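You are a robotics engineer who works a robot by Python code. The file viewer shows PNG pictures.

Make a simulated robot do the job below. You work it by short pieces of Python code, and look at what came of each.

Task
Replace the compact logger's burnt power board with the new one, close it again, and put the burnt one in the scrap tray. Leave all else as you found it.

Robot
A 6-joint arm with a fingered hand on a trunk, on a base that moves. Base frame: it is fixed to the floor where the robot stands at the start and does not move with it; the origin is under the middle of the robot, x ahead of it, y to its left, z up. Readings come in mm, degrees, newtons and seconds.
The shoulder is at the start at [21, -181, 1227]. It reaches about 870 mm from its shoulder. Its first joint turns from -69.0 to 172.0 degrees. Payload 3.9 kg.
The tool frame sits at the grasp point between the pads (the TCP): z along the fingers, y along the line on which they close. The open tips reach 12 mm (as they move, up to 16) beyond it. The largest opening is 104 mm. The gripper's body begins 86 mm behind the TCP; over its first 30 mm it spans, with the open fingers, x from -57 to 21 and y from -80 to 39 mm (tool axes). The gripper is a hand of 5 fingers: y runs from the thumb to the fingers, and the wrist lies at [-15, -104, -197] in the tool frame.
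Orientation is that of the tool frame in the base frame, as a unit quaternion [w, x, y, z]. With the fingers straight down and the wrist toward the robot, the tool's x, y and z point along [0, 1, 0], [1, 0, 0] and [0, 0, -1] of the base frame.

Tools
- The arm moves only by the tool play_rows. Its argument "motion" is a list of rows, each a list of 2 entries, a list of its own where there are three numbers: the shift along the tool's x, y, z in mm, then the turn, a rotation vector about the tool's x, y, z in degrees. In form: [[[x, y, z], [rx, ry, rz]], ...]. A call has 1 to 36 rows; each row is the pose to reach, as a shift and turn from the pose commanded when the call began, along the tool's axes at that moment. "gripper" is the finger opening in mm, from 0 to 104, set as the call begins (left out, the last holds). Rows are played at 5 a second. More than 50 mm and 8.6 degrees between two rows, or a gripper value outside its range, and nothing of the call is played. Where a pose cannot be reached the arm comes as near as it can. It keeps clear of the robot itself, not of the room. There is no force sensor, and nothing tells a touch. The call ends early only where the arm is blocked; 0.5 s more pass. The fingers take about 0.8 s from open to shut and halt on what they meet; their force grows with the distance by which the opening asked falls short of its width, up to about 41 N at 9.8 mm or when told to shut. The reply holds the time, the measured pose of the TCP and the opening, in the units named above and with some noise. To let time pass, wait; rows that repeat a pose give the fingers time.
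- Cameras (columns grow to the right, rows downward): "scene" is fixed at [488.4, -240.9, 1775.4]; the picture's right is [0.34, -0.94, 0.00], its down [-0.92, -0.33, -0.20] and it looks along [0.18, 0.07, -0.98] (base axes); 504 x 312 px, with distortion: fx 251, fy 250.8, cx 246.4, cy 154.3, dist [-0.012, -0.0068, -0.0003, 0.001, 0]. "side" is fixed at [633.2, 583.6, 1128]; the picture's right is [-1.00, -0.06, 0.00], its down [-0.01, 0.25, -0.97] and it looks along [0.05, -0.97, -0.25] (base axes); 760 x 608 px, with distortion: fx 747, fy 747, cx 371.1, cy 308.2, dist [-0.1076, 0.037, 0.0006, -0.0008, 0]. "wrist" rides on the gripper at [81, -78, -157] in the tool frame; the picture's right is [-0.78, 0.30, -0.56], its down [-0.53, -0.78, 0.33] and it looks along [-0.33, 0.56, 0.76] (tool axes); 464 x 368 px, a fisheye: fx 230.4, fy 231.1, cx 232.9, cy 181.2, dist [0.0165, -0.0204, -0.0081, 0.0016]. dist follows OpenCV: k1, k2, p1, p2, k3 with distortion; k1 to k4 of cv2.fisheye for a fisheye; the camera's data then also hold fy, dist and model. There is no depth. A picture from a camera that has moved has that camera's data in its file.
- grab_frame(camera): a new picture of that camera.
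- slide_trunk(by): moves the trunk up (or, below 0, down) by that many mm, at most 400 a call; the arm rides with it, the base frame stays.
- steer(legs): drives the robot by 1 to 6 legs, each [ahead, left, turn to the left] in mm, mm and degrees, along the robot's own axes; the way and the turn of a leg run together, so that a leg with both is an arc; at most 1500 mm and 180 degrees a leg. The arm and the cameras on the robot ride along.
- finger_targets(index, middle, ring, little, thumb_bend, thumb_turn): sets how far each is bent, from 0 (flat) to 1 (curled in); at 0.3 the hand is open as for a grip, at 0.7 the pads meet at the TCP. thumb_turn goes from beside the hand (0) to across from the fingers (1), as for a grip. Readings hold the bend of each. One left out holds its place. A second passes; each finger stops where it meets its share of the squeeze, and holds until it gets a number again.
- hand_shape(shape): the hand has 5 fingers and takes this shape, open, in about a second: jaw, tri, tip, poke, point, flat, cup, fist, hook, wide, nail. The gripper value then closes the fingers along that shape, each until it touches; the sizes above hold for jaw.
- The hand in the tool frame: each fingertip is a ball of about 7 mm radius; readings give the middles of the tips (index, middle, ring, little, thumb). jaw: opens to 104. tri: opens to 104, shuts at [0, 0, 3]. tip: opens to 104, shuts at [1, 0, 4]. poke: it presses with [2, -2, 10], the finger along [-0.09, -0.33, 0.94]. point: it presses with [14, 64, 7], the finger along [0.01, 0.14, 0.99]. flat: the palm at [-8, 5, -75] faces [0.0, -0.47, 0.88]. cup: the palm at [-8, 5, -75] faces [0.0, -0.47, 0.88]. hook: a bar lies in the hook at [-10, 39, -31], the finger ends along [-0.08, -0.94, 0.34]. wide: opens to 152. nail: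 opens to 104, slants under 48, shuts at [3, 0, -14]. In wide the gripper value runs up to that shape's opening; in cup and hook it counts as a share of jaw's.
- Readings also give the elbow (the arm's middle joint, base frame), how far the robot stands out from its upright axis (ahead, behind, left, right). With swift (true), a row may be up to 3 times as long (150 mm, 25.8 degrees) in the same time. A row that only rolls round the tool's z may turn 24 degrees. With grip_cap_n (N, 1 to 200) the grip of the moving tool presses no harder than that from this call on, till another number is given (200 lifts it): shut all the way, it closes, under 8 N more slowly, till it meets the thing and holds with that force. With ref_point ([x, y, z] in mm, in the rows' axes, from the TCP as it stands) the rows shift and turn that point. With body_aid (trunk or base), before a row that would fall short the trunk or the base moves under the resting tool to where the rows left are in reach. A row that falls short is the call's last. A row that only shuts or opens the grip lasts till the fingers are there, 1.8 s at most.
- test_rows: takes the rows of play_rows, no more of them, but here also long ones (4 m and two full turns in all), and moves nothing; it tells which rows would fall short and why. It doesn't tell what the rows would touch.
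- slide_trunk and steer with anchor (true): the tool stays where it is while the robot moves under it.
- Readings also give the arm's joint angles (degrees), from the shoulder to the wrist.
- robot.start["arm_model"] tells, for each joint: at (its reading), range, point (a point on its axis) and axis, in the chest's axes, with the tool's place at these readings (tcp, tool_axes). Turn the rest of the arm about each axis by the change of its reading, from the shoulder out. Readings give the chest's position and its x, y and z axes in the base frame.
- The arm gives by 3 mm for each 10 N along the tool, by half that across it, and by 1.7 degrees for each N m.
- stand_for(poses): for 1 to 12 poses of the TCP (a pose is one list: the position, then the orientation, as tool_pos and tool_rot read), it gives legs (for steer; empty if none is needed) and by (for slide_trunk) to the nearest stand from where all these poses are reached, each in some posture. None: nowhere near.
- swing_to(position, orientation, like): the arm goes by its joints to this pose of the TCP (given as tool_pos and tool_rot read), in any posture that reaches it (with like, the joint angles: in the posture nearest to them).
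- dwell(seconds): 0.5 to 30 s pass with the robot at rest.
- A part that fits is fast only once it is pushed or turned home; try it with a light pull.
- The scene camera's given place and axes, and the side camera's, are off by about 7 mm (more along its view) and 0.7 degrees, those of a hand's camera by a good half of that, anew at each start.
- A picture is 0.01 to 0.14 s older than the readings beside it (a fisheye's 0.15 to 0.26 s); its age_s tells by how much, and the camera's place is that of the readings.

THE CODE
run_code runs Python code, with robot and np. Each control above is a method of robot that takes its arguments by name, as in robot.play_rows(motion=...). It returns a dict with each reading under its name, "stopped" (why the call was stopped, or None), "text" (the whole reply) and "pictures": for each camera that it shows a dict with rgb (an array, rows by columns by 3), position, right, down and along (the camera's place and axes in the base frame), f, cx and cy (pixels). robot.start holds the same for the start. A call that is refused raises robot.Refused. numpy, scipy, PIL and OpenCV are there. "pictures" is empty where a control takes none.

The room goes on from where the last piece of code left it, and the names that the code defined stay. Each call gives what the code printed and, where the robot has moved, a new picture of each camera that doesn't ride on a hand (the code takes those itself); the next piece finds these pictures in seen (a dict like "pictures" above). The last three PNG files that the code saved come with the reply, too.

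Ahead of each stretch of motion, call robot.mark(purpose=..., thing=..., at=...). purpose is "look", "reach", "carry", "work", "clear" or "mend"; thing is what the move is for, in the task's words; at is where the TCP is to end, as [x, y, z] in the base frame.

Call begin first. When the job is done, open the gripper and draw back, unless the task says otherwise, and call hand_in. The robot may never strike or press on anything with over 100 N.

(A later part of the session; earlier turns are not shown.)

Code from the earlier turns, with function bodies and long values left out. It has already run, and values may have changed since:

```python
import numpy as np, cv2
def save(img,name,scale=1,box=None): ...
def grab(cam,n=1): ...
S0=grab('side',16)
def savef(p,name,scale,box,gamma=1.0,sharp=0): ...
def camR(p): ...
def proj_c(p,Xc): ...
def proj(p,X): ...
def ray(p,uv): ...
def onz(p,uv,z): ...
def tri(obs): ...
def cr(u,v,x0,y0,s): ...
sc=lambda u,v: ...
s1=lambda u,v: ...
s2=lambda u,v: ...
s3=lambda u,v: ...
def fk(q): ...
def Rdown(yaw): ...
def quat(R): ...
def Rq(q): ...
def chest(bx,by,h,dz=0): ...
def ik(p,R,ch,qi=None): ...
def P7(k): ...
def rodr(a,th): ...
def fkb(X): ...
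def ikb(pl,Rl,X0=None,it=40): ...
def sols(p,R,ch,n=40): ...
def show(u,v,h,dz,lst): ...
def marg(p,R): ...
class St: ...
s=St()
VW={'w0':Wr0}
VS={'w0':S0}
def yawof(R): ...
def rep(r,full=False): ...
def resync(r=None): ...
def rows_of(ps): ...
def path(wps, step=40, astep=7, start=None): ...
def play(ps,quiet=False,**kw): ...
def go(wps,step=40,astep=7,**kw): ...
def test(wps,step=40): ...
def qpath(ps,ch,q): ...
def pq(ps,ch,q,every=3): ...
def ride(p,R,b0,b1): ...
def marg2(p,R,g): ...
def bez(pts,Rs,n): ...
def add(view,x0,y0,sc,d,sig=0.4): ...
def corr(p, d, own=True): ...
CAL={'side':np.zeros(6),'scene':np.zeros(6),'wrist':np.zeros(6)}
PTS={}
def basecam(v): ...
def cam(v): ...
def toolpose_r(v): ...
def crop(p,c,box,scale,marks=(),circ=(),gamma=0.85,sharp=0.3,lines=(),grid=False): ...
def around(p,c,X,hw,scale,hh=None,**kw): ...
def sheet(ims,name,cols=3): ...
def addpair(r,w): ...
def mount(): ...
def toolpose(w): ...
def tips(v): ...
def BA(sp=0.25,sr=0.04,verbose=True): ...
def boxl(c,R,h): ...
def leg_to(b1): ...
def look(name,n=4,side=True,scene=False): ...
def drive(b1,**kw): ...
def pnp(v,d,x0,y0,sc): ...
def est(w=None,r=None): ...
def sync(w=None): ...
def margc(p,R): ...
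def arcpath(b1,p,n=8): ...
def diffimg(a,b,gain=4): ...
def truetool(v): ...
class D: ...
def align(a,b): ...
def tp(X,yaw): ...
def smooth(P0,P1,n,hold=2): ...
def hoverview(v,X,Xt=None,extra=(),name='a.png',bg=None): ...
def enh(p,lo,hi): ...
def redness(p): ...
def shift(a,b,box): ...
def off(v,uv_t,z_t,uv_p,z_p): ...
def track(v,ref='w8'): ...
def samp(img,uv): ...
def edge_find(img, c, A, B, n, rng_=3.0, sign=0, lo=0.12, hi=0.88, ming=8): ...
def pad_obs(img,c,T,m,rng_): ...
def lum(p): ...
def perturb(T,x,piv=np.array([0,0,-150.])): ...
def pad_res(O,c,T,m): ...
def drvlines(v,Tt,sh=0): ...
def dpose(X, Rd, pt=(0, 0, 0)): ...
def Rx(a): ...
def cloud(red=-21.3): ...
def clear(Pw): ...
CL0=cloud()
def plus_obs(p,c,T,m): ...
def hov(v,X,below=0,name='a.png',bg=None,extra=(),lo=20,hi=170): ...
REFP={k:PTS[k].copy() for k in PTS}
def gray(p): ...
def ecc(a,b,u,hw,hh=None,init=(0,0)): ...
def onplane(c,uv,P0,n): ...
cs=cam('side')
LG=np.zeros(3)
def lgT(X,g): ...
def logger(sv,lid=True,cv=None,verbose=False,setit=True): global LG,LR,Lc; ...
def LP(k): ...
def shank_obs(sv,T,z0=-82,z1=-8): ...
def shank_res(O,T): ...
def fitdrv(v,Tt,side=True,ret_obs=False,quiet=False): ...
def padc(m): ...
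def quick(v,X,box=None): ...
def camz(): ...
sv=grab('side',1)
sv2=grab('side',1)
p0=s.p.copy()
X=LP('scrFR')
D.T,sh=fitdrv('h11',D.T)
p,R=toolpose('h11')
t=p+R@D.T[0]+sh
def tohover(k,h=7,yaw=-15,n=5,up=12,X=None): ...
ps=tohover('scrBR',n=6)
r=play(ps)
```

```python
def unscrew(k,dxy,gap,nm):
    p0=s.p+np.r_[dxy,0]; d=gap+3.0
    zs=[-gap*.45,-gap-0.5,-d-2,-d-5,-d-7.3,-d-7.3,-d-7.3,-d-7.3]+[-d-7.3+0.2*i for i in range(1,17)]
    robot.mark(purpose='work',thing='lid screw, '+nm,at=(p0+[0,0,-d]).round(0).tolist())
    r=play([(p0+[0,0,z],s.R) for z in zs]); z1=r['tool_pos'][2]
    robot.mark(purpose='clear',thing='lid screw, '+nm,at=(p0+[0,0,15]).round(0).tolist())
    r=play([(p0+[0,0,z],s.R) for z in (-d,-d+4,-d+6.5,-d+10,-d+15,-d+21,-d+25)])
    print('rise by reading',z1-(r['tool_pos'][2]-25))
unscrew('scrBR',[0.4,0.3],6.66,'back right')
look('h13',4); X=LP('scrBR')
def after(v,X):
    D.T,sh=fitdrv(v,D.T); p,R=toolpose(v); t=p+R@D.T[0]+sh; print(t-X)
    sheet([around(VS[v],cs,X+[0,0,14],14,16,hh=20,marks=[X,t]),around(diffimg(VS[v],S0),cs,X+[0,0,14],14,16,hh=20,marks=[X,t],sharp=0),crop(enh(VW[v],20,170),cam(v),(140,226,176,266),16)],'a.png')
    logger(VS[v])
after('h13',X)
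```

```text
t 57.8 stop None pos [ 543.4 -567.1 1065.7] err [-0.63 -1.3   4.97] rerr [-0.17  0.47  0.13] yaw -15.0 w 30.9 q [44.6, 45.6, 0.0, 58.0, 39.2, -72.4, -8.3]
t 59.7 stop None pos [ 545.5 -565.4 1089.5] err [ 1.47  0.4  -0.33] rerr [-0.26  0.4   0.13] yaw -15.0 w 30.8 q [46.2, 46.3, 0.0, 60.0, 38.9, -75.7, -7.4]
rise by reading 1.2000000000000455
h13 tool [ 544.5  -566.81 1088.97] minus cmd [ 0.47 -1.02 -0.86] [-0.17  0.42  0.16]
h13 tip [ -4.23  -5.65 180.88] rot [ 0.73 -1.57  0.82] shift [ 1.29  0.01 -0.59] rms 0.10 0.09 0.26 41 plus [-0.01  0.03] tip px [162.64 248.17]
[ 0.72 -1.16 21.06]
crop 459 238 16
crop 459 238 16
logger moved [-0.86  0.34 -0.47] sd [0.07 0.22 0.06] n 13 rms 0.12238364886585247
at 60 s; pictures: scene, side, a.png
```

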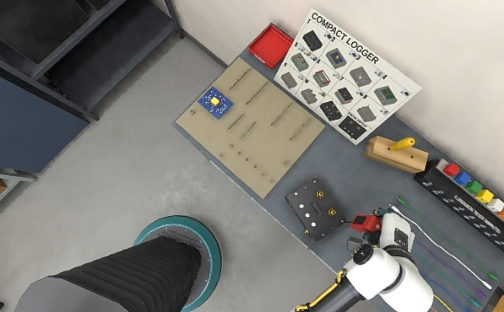

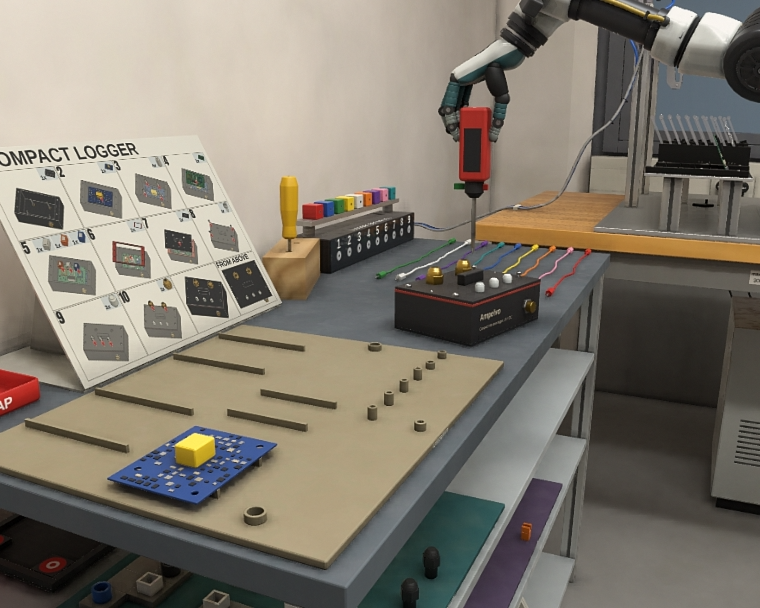

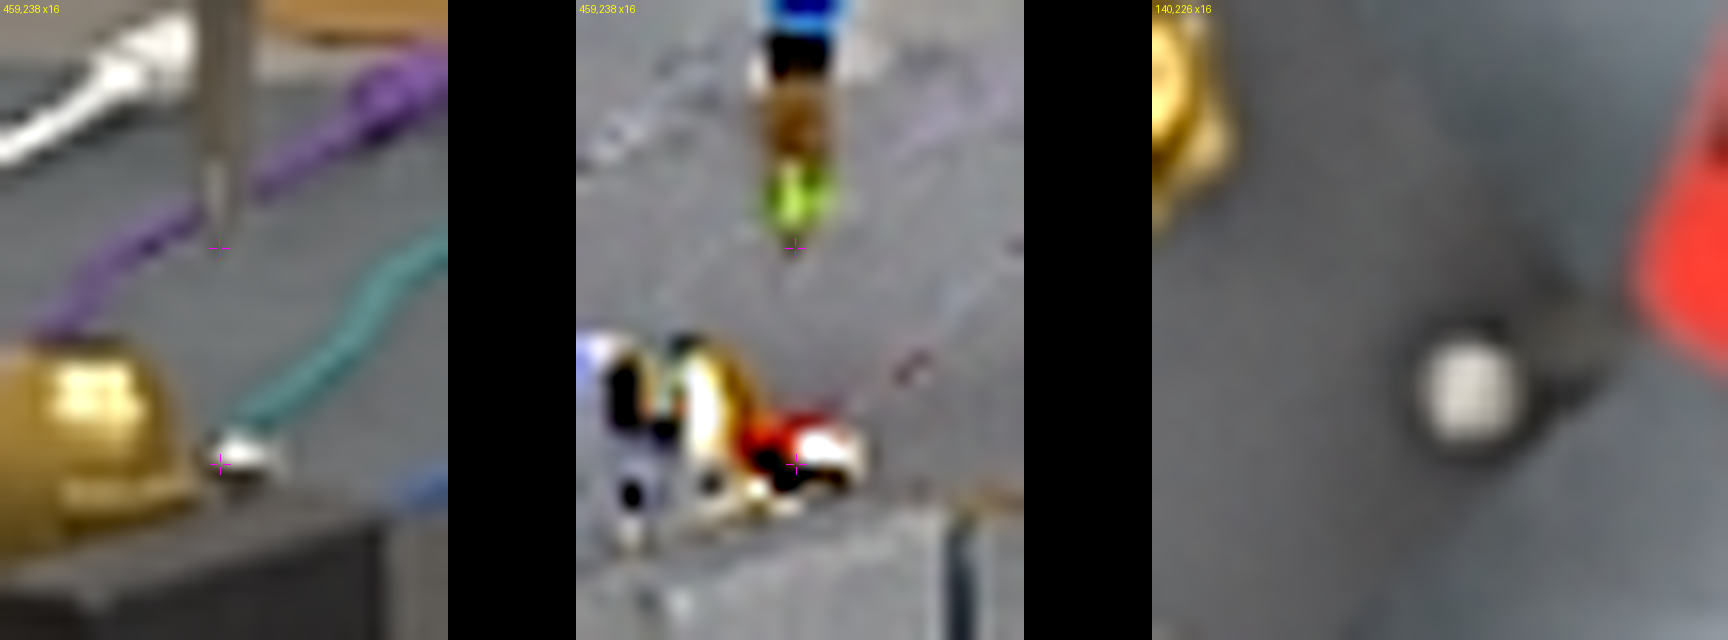

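```python
def woff(v,uv,ztop):
    # offset (target - tip) in xy from the wrist picture
    p,R=toolpose(v); cw=corr(VW[v],CAL['wrist']); t=p+R@D.T[0]
    return (onz(cw,uv,ztop-D.sh[2])[0]-t)[:2]
D.T,D.sh=fitdrv('h13',D.T)
o=woff('h13',cr(318,392,140,226,16),887.3); print(o)
def unscrew(dxy,gap,nm,push=8.0,n=18,rise=1.5):
    p0=s.p+np.r_[dxy,0]; d=gap+3.0
    zs=([-(gap-7)*.6,-(gap-7)-1] if gap>12 else [])+[-gap+3.5,-gap-0.5,-d-2,-d-5.5,-d-push]+[-d-push+rise*max(0,2*i/n-1) for i in range(1,n+1)]
    robot.mark(purpose='work',thing='lid screw, '+nm,at=(p0+[0,0,-d]).round(0).tolist())
    r=play([(p0+[0,0,z],s.R) for z in zs]); z1=r['tool_pos'][2]
    robot.mark(purpose='clear',thing='lid screw, '+nm,at=(p0+[0,0,25-d]).round(0).tolist())
    r=play([(p0+[0,0,z],s.R) for z in (-d-1,-d+3.5,-d+6.5,-d+10,-d+15,-d+21,-d+25)])
    print('rise by reading',z1-(r['tool_pos'][2]-25))
unscrew([-0.5+0.5*(o[0]+0.5),0.5*(1.16+o[1])],21.06-1.4,'back right',push=8,n=15,rise=1)
look('h14',4); after('h14',X)
```

```text
h13 tip [ -4.23  -5.65 180.87] rot [ 0.73 -1.57  0.82] shift [ 1.29  0.01 -0.59] rms 0.10 0.09 0.26 41 plus [-0.01  0.03] tip px [162.64 248.17]
[-0.94 -0.44]
t 64.1 stop None pos [ 543.1 -567.2 1068.5] err [-0.21 -1.76  8.33] rerr [-0.53  0.19  0.28] yaw -14.8 w 31.4 q [44.1, 45.9, 0.0, 58.7, 39.5, -72.4, -8.0]
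t 66.1 stop None pos [ 545.  -565.8 1093.2] err [ 1.69 -0.36  1.03] rerr [-0.17  0.47  0.13] yaw -15.0 w 30.8 q [46.4, 46.4, 0.0, 60.1, 39.0, -76.0, -7.4]
rise by reading 0.2999999999999545
h14 tool [ 544.67 -566.96 1091.91] minus cmd [ 1.36 -1.52 -0.25] [-0.18  0.44  0.29]
h14 tip [ -4.67  -6.46 180.71] rot [ 0.88 -1.68  0.77] shift [ 0.71  0.57 -0.09] rms 0.12 0.13 0.36 42 plus [0.04 0.01] tip px [162.69 248.76]
[-0.66 -1.   24.65]
crop 459 238 16
crop 459 238 16
logger moved [-0.87  0.23 -0.49] sd [0.07 0.23 0.11] n 13 rms 0.11909501792431998
at 66 s; pictures: scene, side, a.png
```

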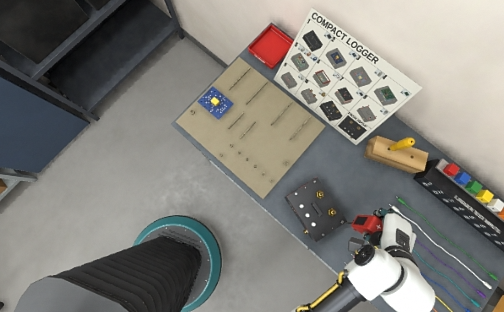

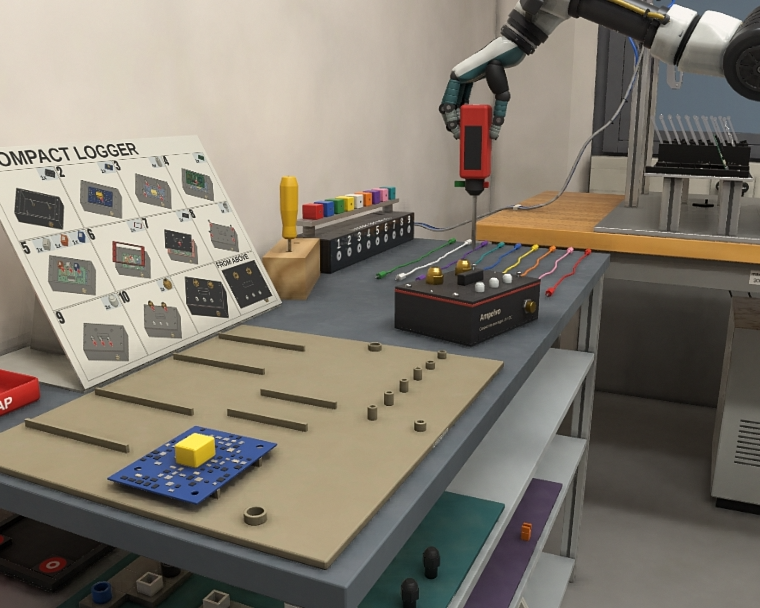

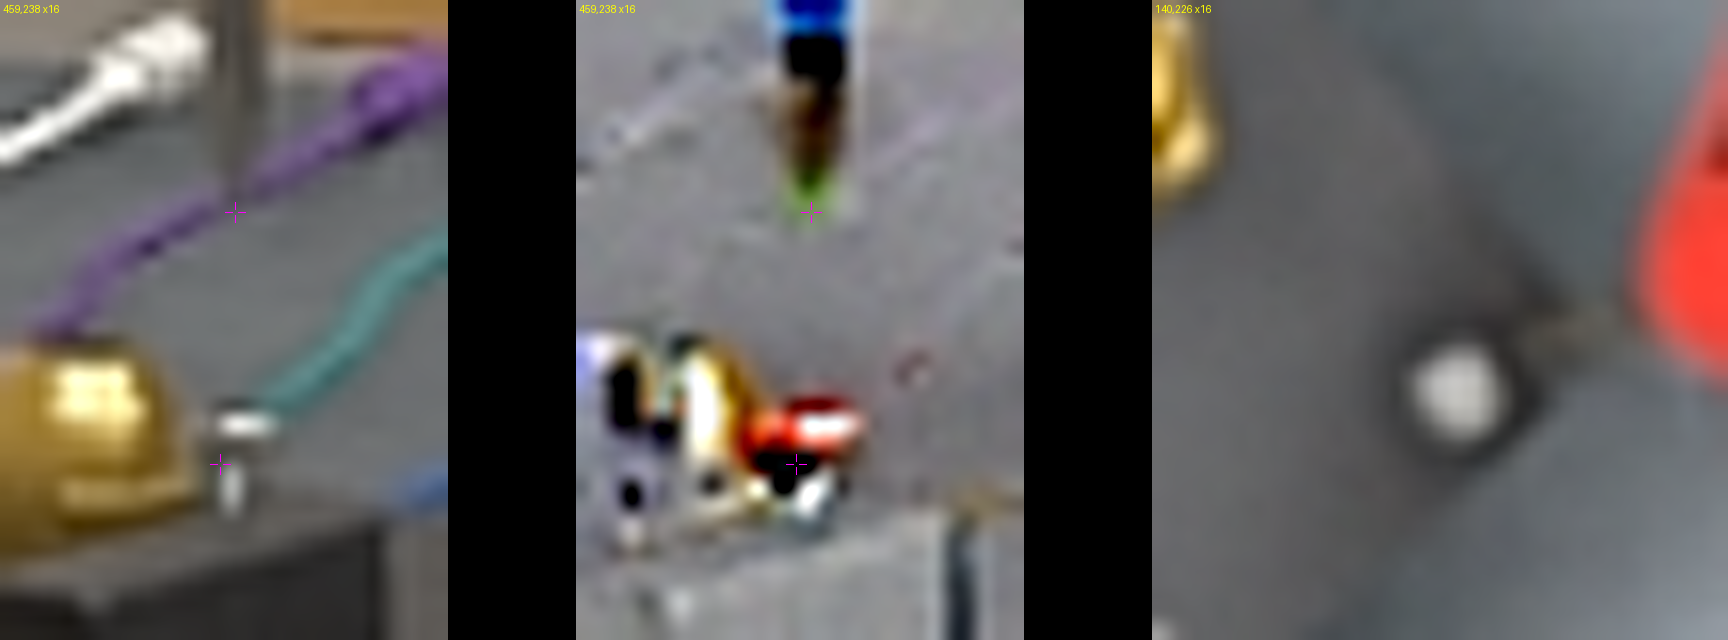

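```python
sync(); T=dpose(LP('scrBL')+[0,0,7],Rdown(-15))
ps=bez([s.p,s.p*.8+T[0]*.2+[0,0,22],T[0]+[-8,-10,48],T[0]+[0,0,25],T[0]],[s.R,T[1]],8)+[T]*2
for p,R in ps[:-2]:
    Pw=(CL0@D.T[1].T+D.T[0])@R.T+p; print((p+R@D.T[0]).round(0),{k:round(float(v)) for k,v in clear(Pw).items()})
robot.mark(purpose='reach',thing='lid screw, back left',at=T[0].round(0).tolist())
r=play(ps); look('h15',8); logger(VS['h15']); hov('h15',LP('scrBL'))
```

```text
[ 548. -554.  918.] {'gl': 25, 'lp': 86, 'scr': 32, 'h': 45, 'lid': 35, 'tab': 91}
[ 565. -532.  924.] {'gl': 18, 'lp': 83, 'scr': 51, 'h': 46, 'lid': 42, 'tab': 98}
[ 588. -503.  928.] {'gl': 33, 'lp': 84, 'scr': 83, 'h': 49, 'lid': 46, 'tab': 102}
[ 610. -474.  928.] {'gl': 21, 'lp': 84, 'scr': 58, 'h': 48, 'lid': 45, 'tab': 101}
[ 627. -452.  922.] {'gl': 24, 'lp': 85, 'scr': 38, 'h': 45, 'lid': 39, 'tab': 95}
[ 636. -441.  912.] {'gl': 30, 'lp': 88, 'scr': 26, 'h': 50, 'lid': 30, 'tab': 86}
[ 640. -437.  902.] {'gl': 31, 'lp': 89, 'scr': 15, 'h': 53, 'lid': 19, 'tab': 75}
[ 640. -436.  893.] {'gl': 31, 'lp': 89, 'scr': 7, 'h': 54, 'lid': 11, 'tab': 67}
t 68.2 stop None pos [ 643.2 -438.7 1075.6] err [-0.45 -1.11  1.39] rerr [-0.03 -0.12 -0.15] yaw -14.4 w 30.8 q [53.9, 27.1, 0.0, 55.8, 19.2, -73.7, -1.1]
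h15 tool [ 642.17 -437.24 1074.87] minus cmd [-1.48  0.36  0.66] [-0.02 -0.17 -0.2 ]
logger moved [-0.93  0.07 -0.39] sd [0.07 0.24 0.07] n 13 rms 0.12427861964448941
h15 tip [ -5.55  -5.54 181.33] rot [ 0.71 -1.91  0.28] shift [ 1.95 -0.24  1.5 ] rms 0.12 0.10 0.34 26 plus [-0.01 -0.01] tip px [163.37 248.5 ]
h15 tip [ -5.55  -5.54 181.33] rot [ 0.71 -1.91  0.28] shift [ 1.95 -0.24  1.5 ] rms 0.12 0.10 0.34 26 plus [-0.01 -0.01] tip px [163.37 248.5 ]
tip (side-corrected) [ 641.96 -437.1   894.88] minus target [ 1.8  -1.    8.52]
crop 146 233 22
crop 394 257 16
crop 394 257 16
at 68 s; pictures: scene, side, a.png
```

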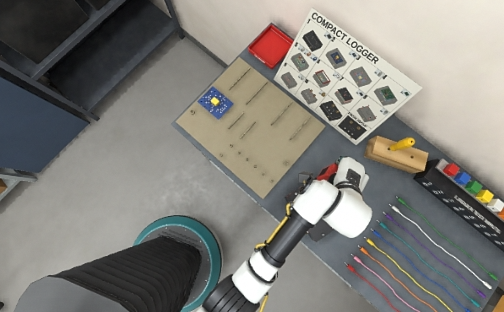

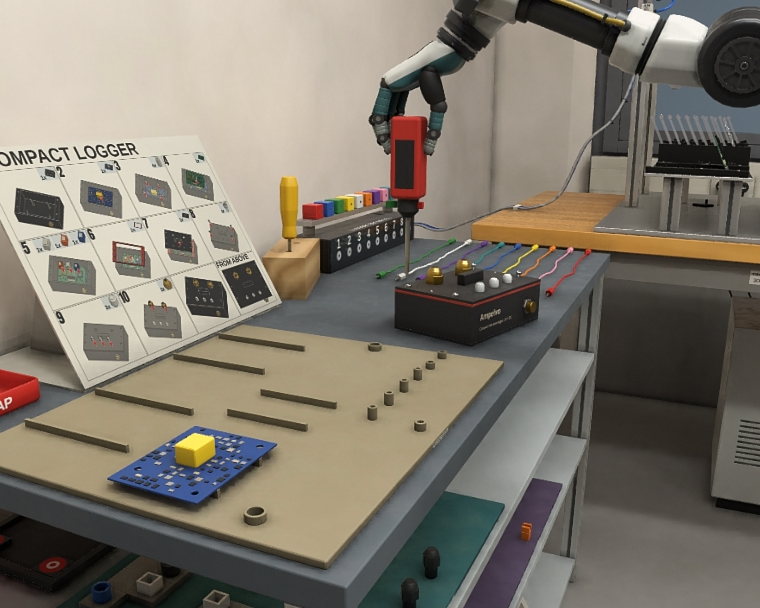

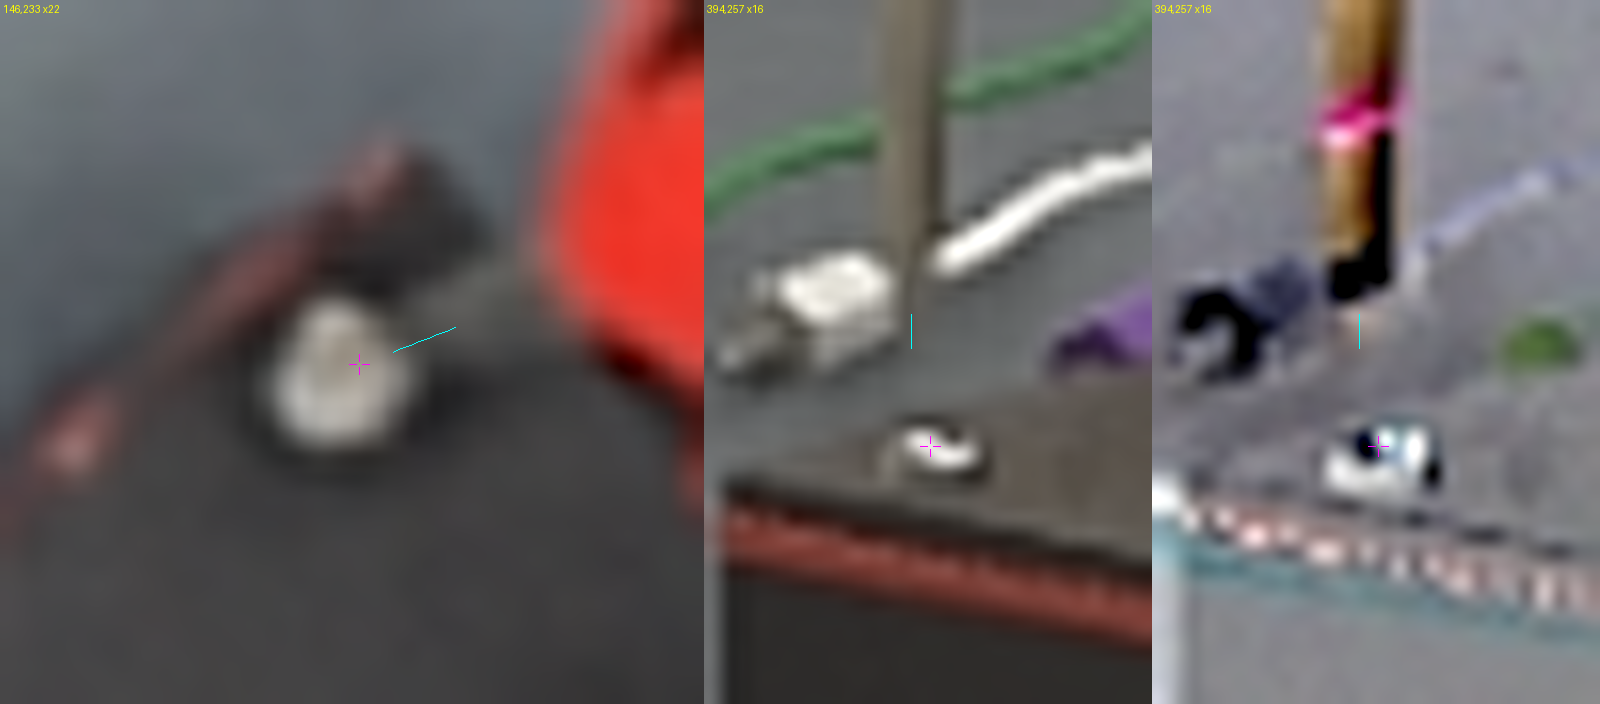

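```python
o=woff('h15',cr(342,374,*D.box),885.5); print(o)
unscrew([(-2.1*2+o[0])/3,(1.0+2*o[1])/3],8.5,'back left',push=8,n=21,rise=2)
X=LP('scrBL'); look('h16',4); after('h16',X)
```

```text
[-0.78  0.95]
t 73.5 stop None pos [ 641.  -438.3 1066.4] err [-0.99 -1.67  9.69] rerr [-0.34 -0.65 -0.25] yaw -14.5 w 31.8 q [53.2, 26.9, 0.0, 55.0, 19.2, -71.7, -1.1]
t 75.4 stop None pos [ 640.6 -436.9 1087.7] err [-1.39 -0.27 -0.01] rerr [-0.05 -0.28 -0.16] yaw -14.4 w 30.7 q [54.2, 27.3, 0.0, 57.5, 19.2, -75.5, -0.6]
rise by reading 3.7000000000000455
h16 tool [ 640.73 -436.26 1087.65] minus cmd [-1.26  0.36 -0.06] [-0.09 -0.33 -0.13]
h16 tip [ -5.38  -5.29 180.94] rot [ 0.51 -1.89  1.11] shift [ 1.76  0.62 -0.63] rms 0.11 0.12 0.30 24 plus [-0.01 -0.05] tip px [163.42 248.29]
[ 0.95  0.73 19.57]
crop 394 255 16
crop 394 255 16
logger moved [-0.93  0.02 -0.39] sd [0.07 0.26 0.07] n 13 rms 0.11760506606325363
at 75 s; pictures: scene, side, a.png
```

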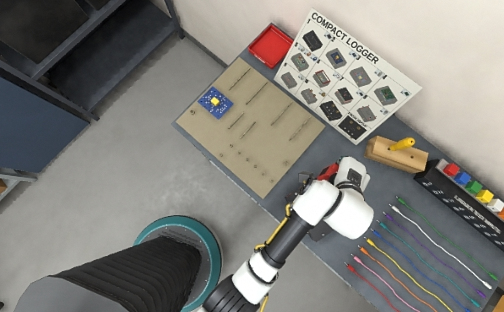

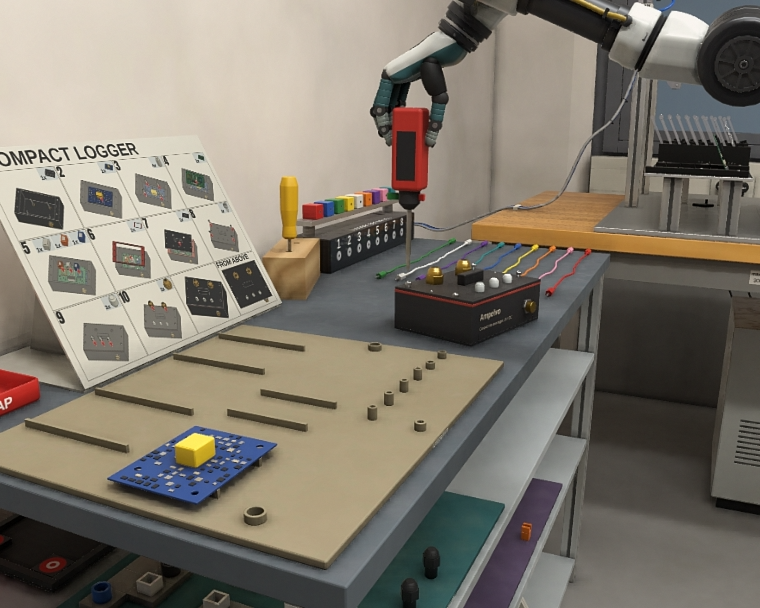

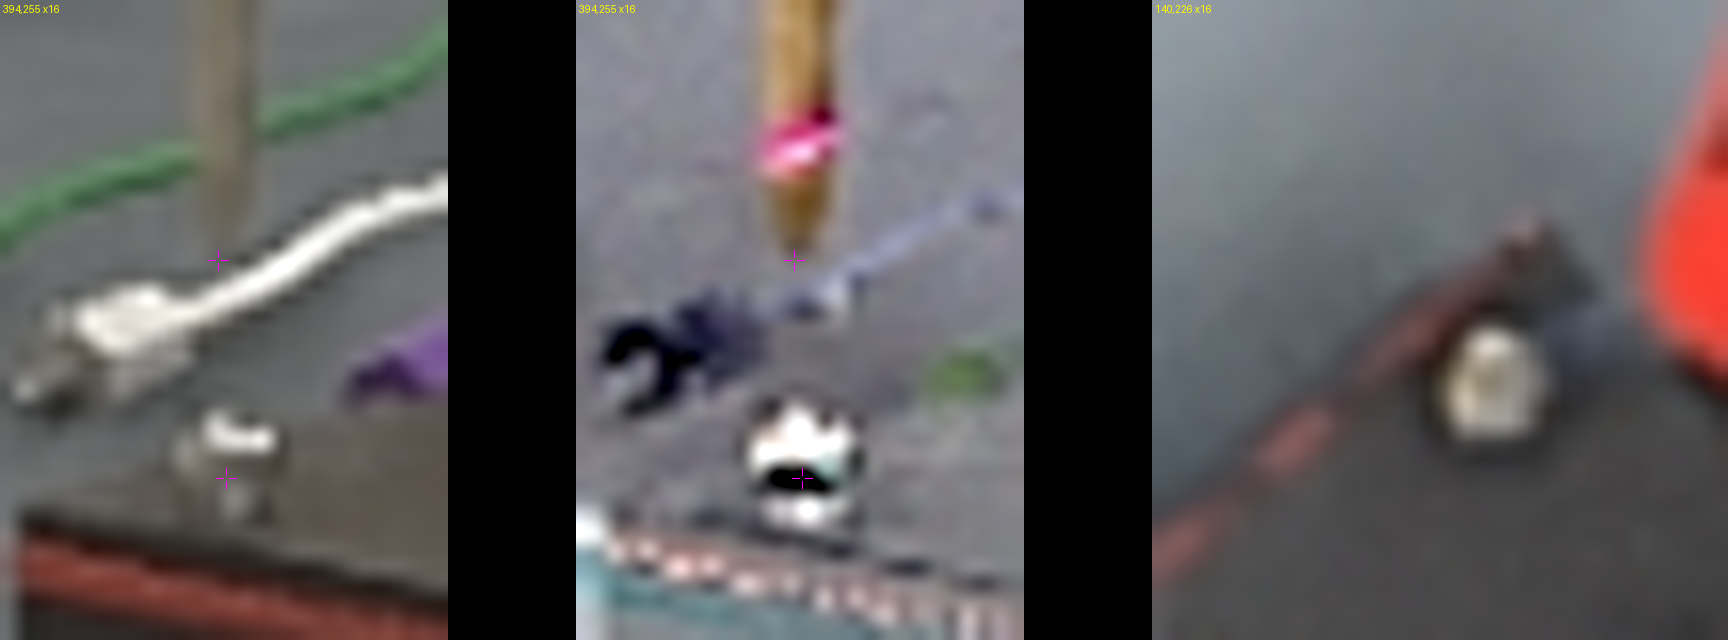

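```python
ps=tohover('scrFL',n=5)
robot.mark(purpose='reach',thing='lid screw, front left',at=ps[-1][0].round(0).tolist())
r=play(ps); look('h17',8); logger(VS['h17']); hov('h17',LP('scrFL'))
```

```text
t 76.9 stop None pos [ 579.7 -389.7 1075.9] err [-0.31 -0.67  1.46] rerr [ 0.24  0.16 -0.16] yaw -14.1 w 30.7 q [36.9, 30.0, 0.0, 85.5, 23.1, -85.7, 10.5]
h17 tool [ 579.8  -388.3  1077.06] minus cmd [-0.2   0.73  2.62] [ 0.29  0.   -0.04]
logger moved [-0.93  0.   -0.45] sd [0.07 0.24 0.08] n 13 rms 0.15599845387735561
h17 tip [ -6.11  -5.3  181.09] rot [ 0.54 -2.1   1.23] shift [ 1.41  1.17 -0.78] rms 0.13 0.13 0.17 32 plus [ 0.01 -0.12] tip px [163.84 248.55]
h17 tip [ -6.11  -5.3  181.09] rot [ 0.54 -2.1   1.23] shift [ 1.41  1.17 -0.78] rms 0.13 0.13 0.17 32 plus [ 0.01 -0.12] tip px [163.84 248.55]
tip (side-corrected) [ 577.64 -385.48  895.06] minus target [0.95 2.16 8.68]
crop 146 233 22
crop 441 266 16
crop 441 266 16
at 77 s; pictures: scene, side, a.png
```

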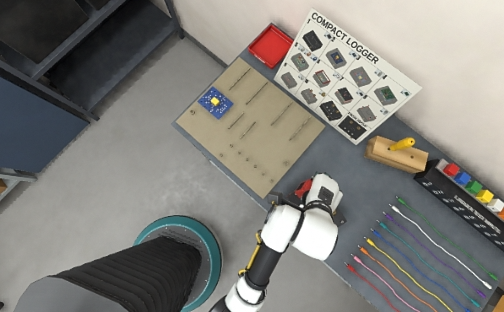

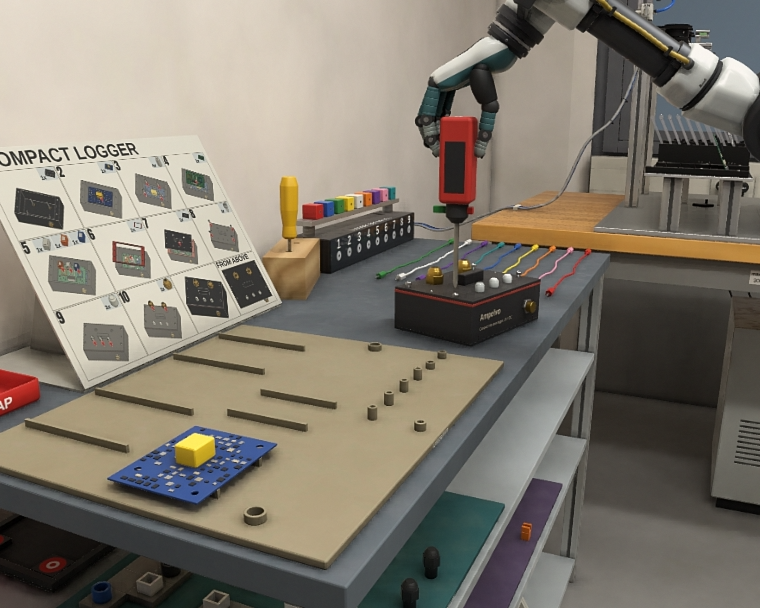

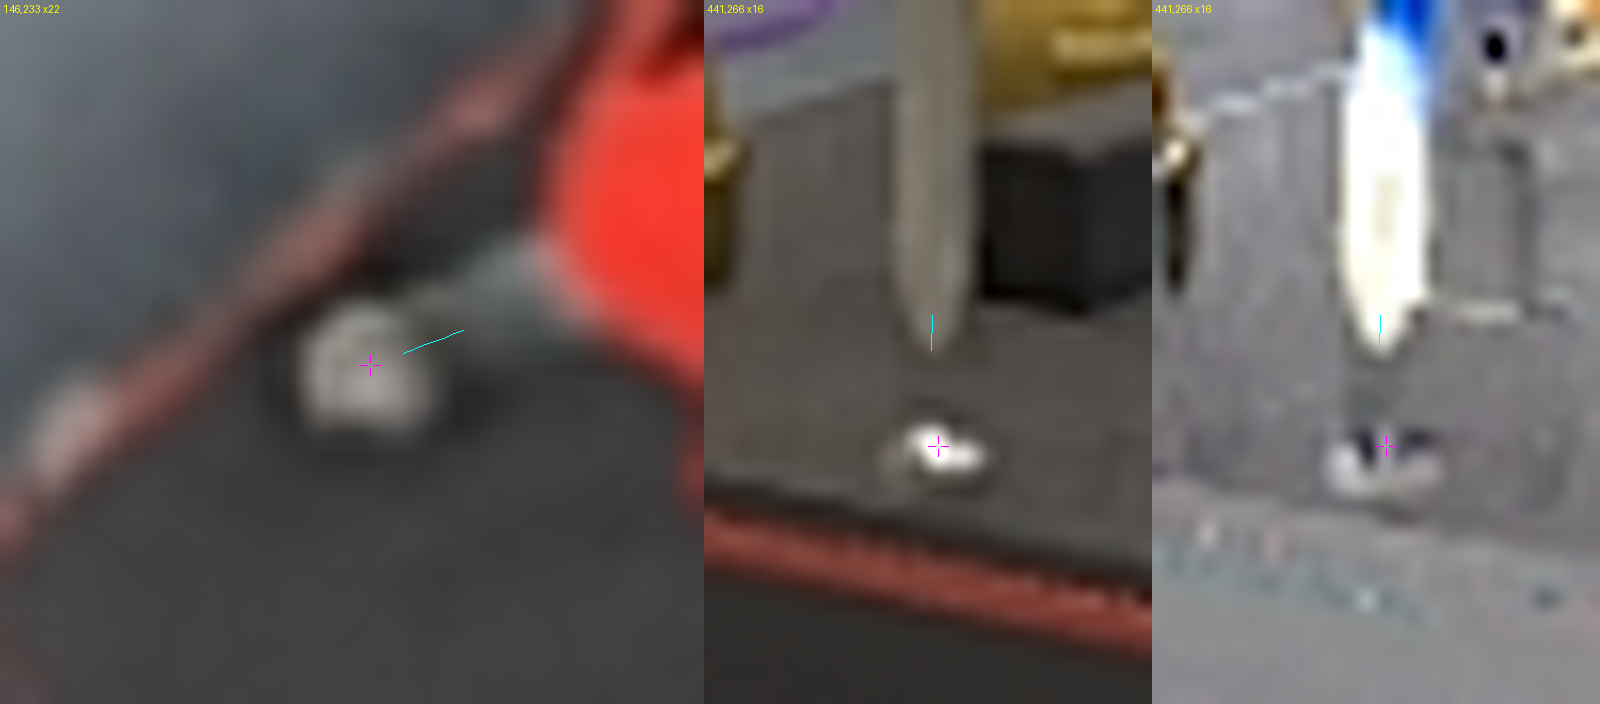

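```python
o=woff('h17',cr(368,370,*D.box),885.5); print(o)
unscrew([-0.4,-0.4],8.7,'front left',push=8,n=21,rise=2)
X=LP('scrFL'); look('h18',6); after('h18',X)
crop(VS['h18'],cs,(385,250,545,310),10,marks=[LP(k) for k in('scrFL','scrFR','scrBL','scrBR')]).save('b.png')
crop(VW['h18'],cam('h18'),(10,60,240,300),6,marks=[PTS[k] for k in('so1','so2','so3','so4','so5','so6','ring2')]).save('c.png')
```

```text
[-0.22 -0.06]
t 82.3 stop None pos [ 577.  -389.6 1067.5] err [-2.61 -0.17 10.76] rerr [ 0.16 -0.49 -0.08] yaw -14.0 w 31.4 q [35.7, 30.1, 0.0, 85.0, 23.2, -83.7, 10.5]
t 84.1 stop None pos [ 579.8 -389.2 1089.1] err [0.19 0.23 1.36] rerr [ 0.24  0.15 -0.07] yaw -14.0 w 31.4 q [38.0, 30.3, 0.0, 86.3, 23.4, -87.6, 10.7]
rise by reading 3.400000000000091
h18 tool [ 578.85 -389.4  1089.58] minus cmd [-0.75  0.03  1.84] [ 0.24  0.05 -0.01]
h18 tip [ -6.33  -5.82 181.  ] rot [ 0.85 -2.13  0.33] shift [1.41 1.16 0.13] rms 0.13 0.13 0.13 24 plus [ 0.01 -0.25] tip px [163.84 248.91]
[-0.73  0.8  22.18]
crop 441 263 16
crop 441 263 16
logger moved [-0.92 -0.13 -0.42] sd [0.07 0.29 0.09] n 13 rms 0.12438756626603878
at 84 s; pictures: scene, side, a.png, b.png, c.png
```

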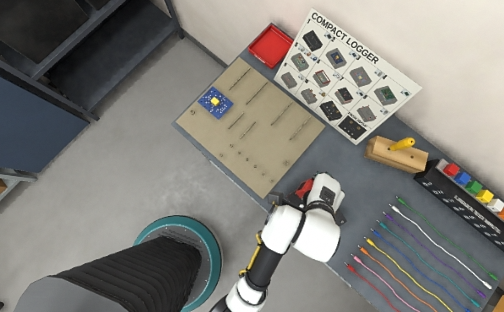

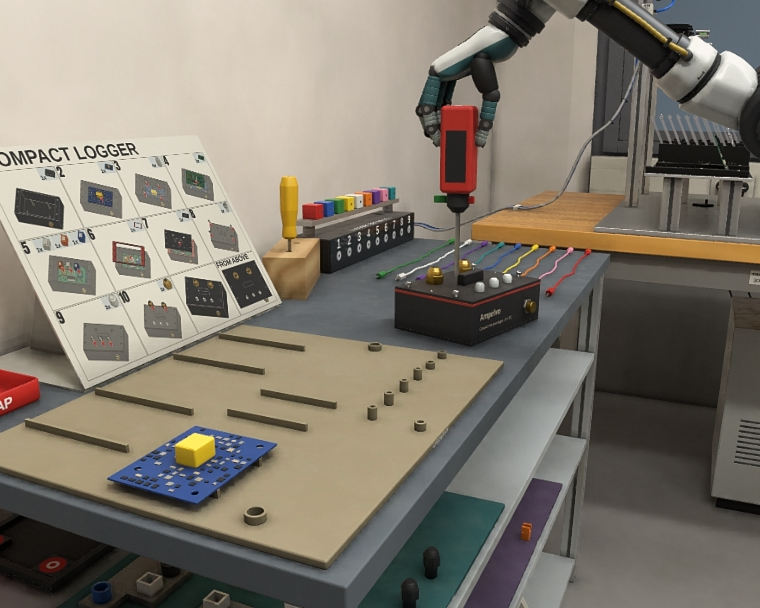

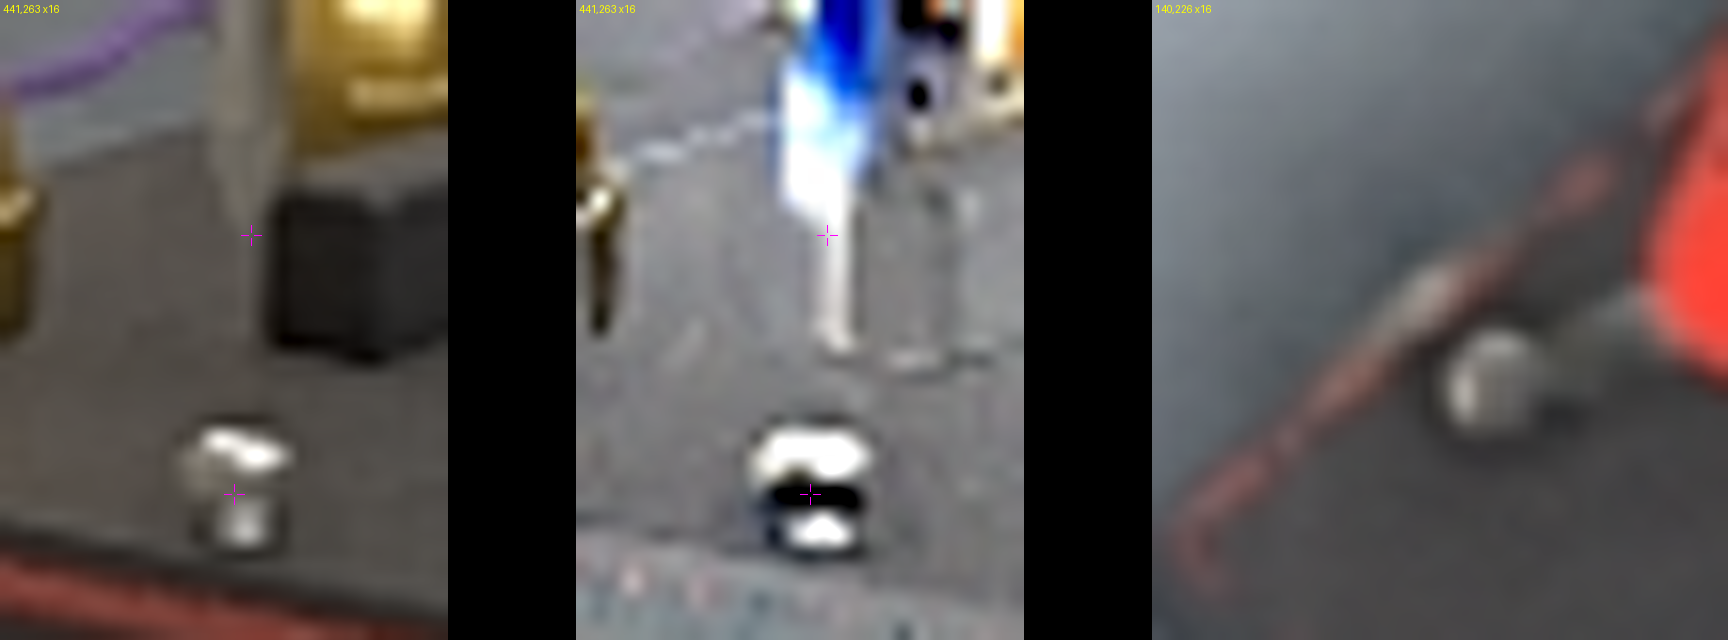

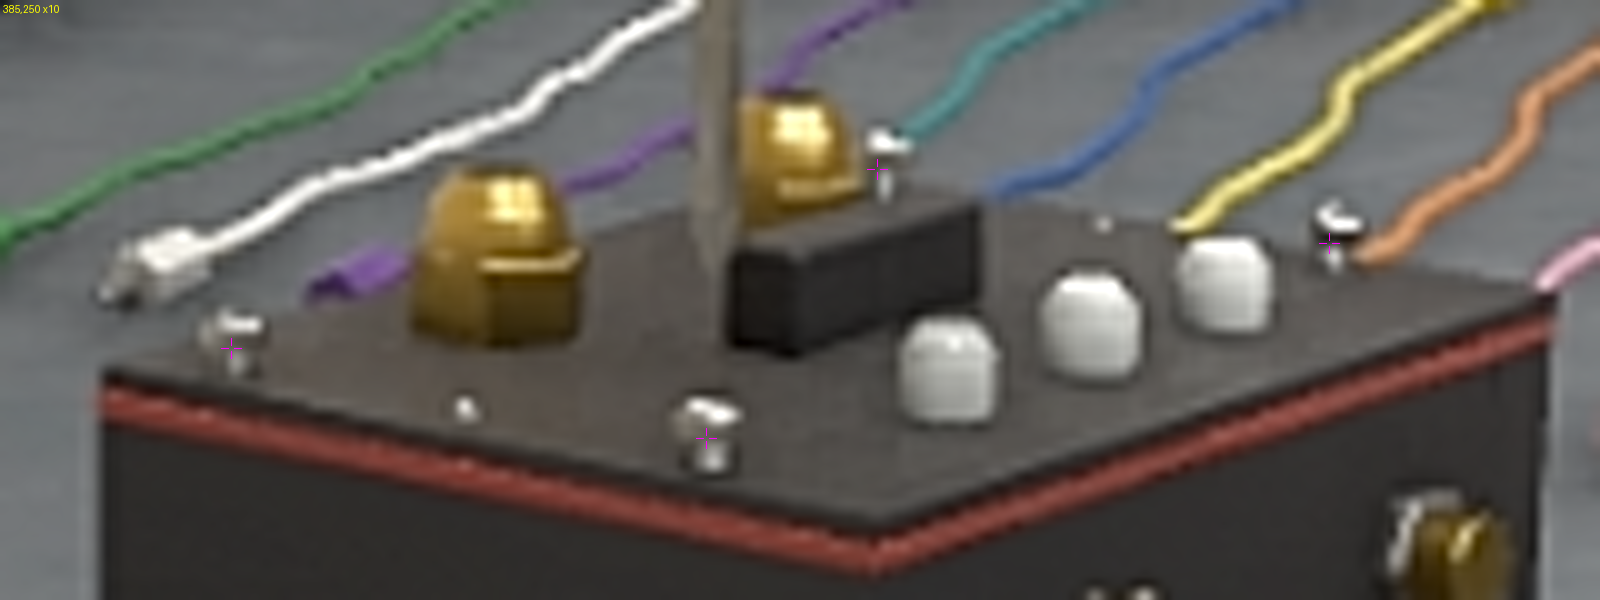

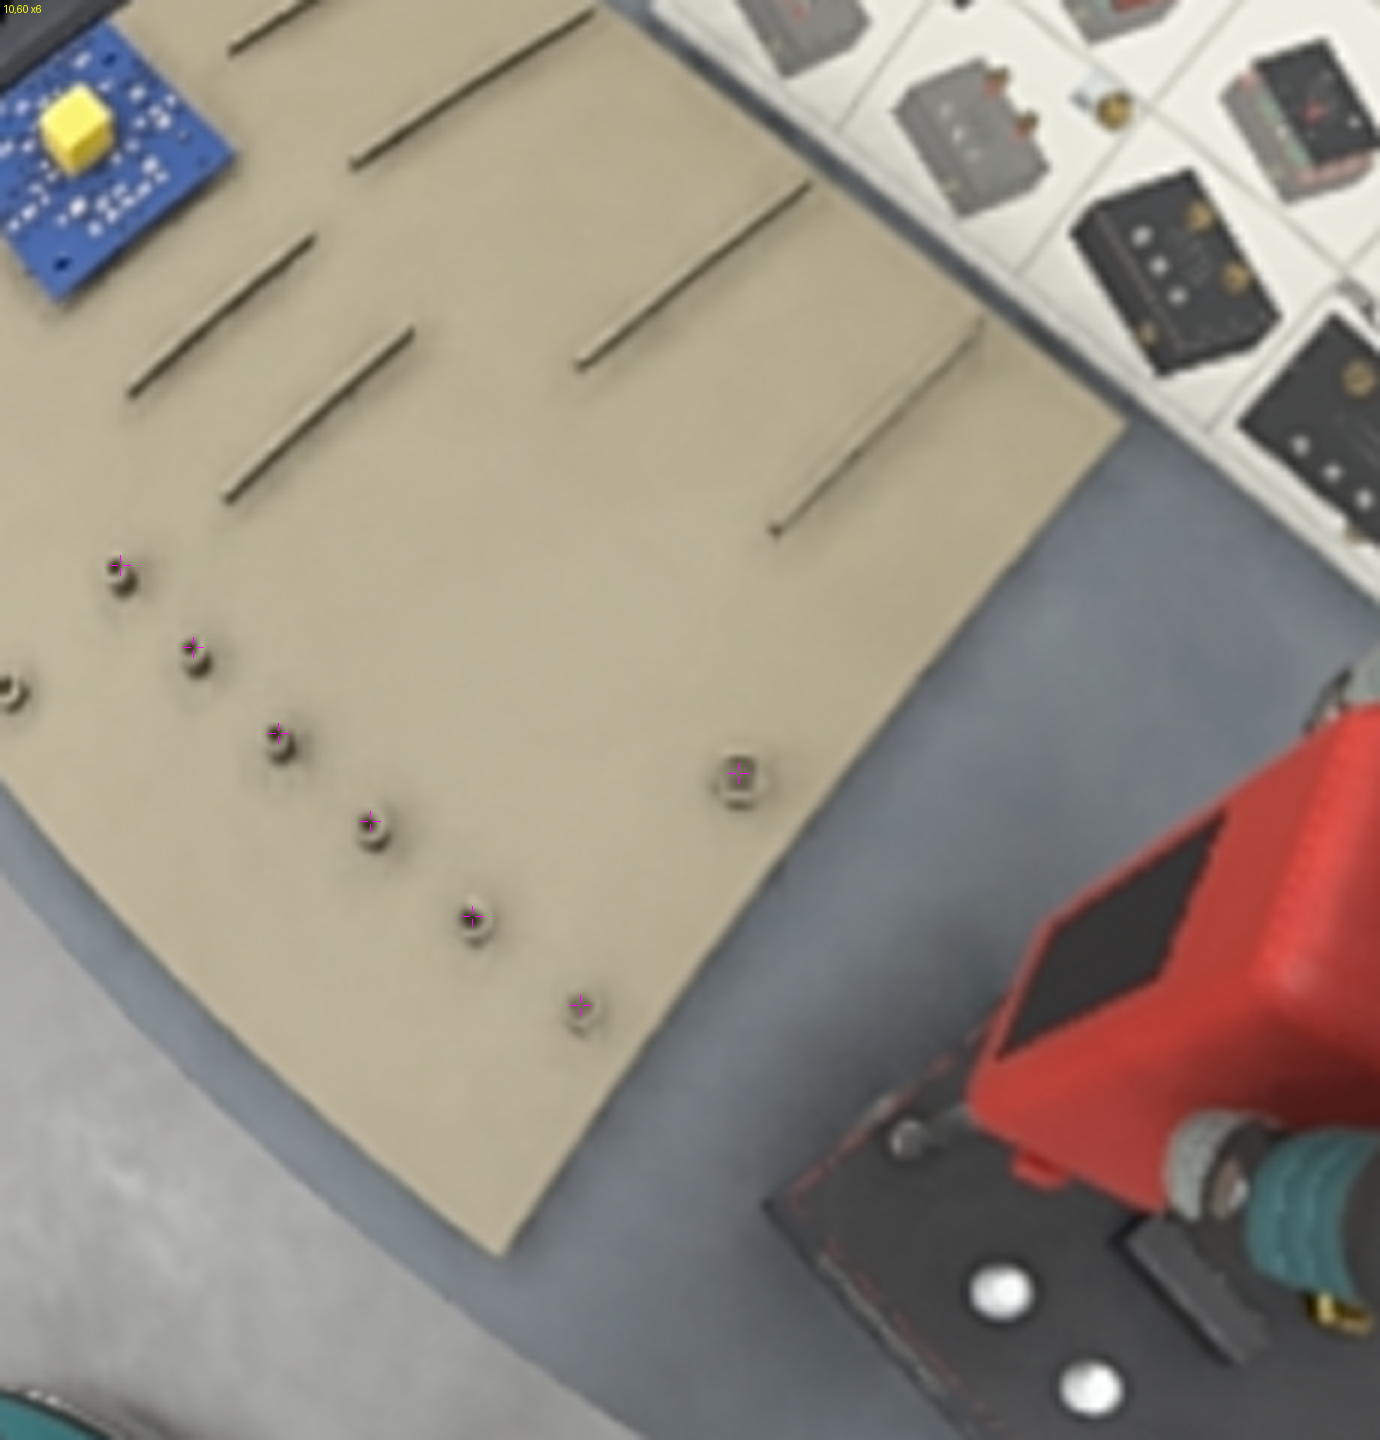

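```python
VS['h18']=grab('side',12)
ims=[]
for sv,g in ((S0,np.zeros(3)),(VS['h18'],LG)):
    for k in ('scrBL','scrFL','scrBR','scrFR'):
        X=lgT(REFP[k],g); u=proj(cs,X)[0]; mm=np.linalg.norm(X-cs['position'])/747
        x,y=int(round(u[0])),int(round(u[1])); yy,xx=np.mgrid[y-6:y+(4 if sv is S0 else 0),x-3:x+5]; f=sv['f32'][yy,xx].min(-1); w_=np.clip(f-140,0,None)
        print(k,'dz %.2f dx %.2f'%((u[1]-(w_*yy).sum()/w_.sum())*mm/0.98,((w_*xx).sum()/w_.sum()-u[0])*mm))
        ims.append(crop(sv,cs,(x-8,y-9,x+9,y+8),22,marks=[X]))
sheet(ims,'a.png',4)
```

```text
scrBL dz -0.19 dx 0.80
scrFL dz -0.22 dx 0.41
scrBR dz -0.27 dx 0.30
scrFR dz -0.03 dx 0.26
scrBL dz 3.37 dx 1.56
scrFL dz 3.80 dx 0.70
scrBR dz 4.33 dx 1.29
scrFR dz 3.28 dx 1.55
at 84 s; pictures: a.png
```

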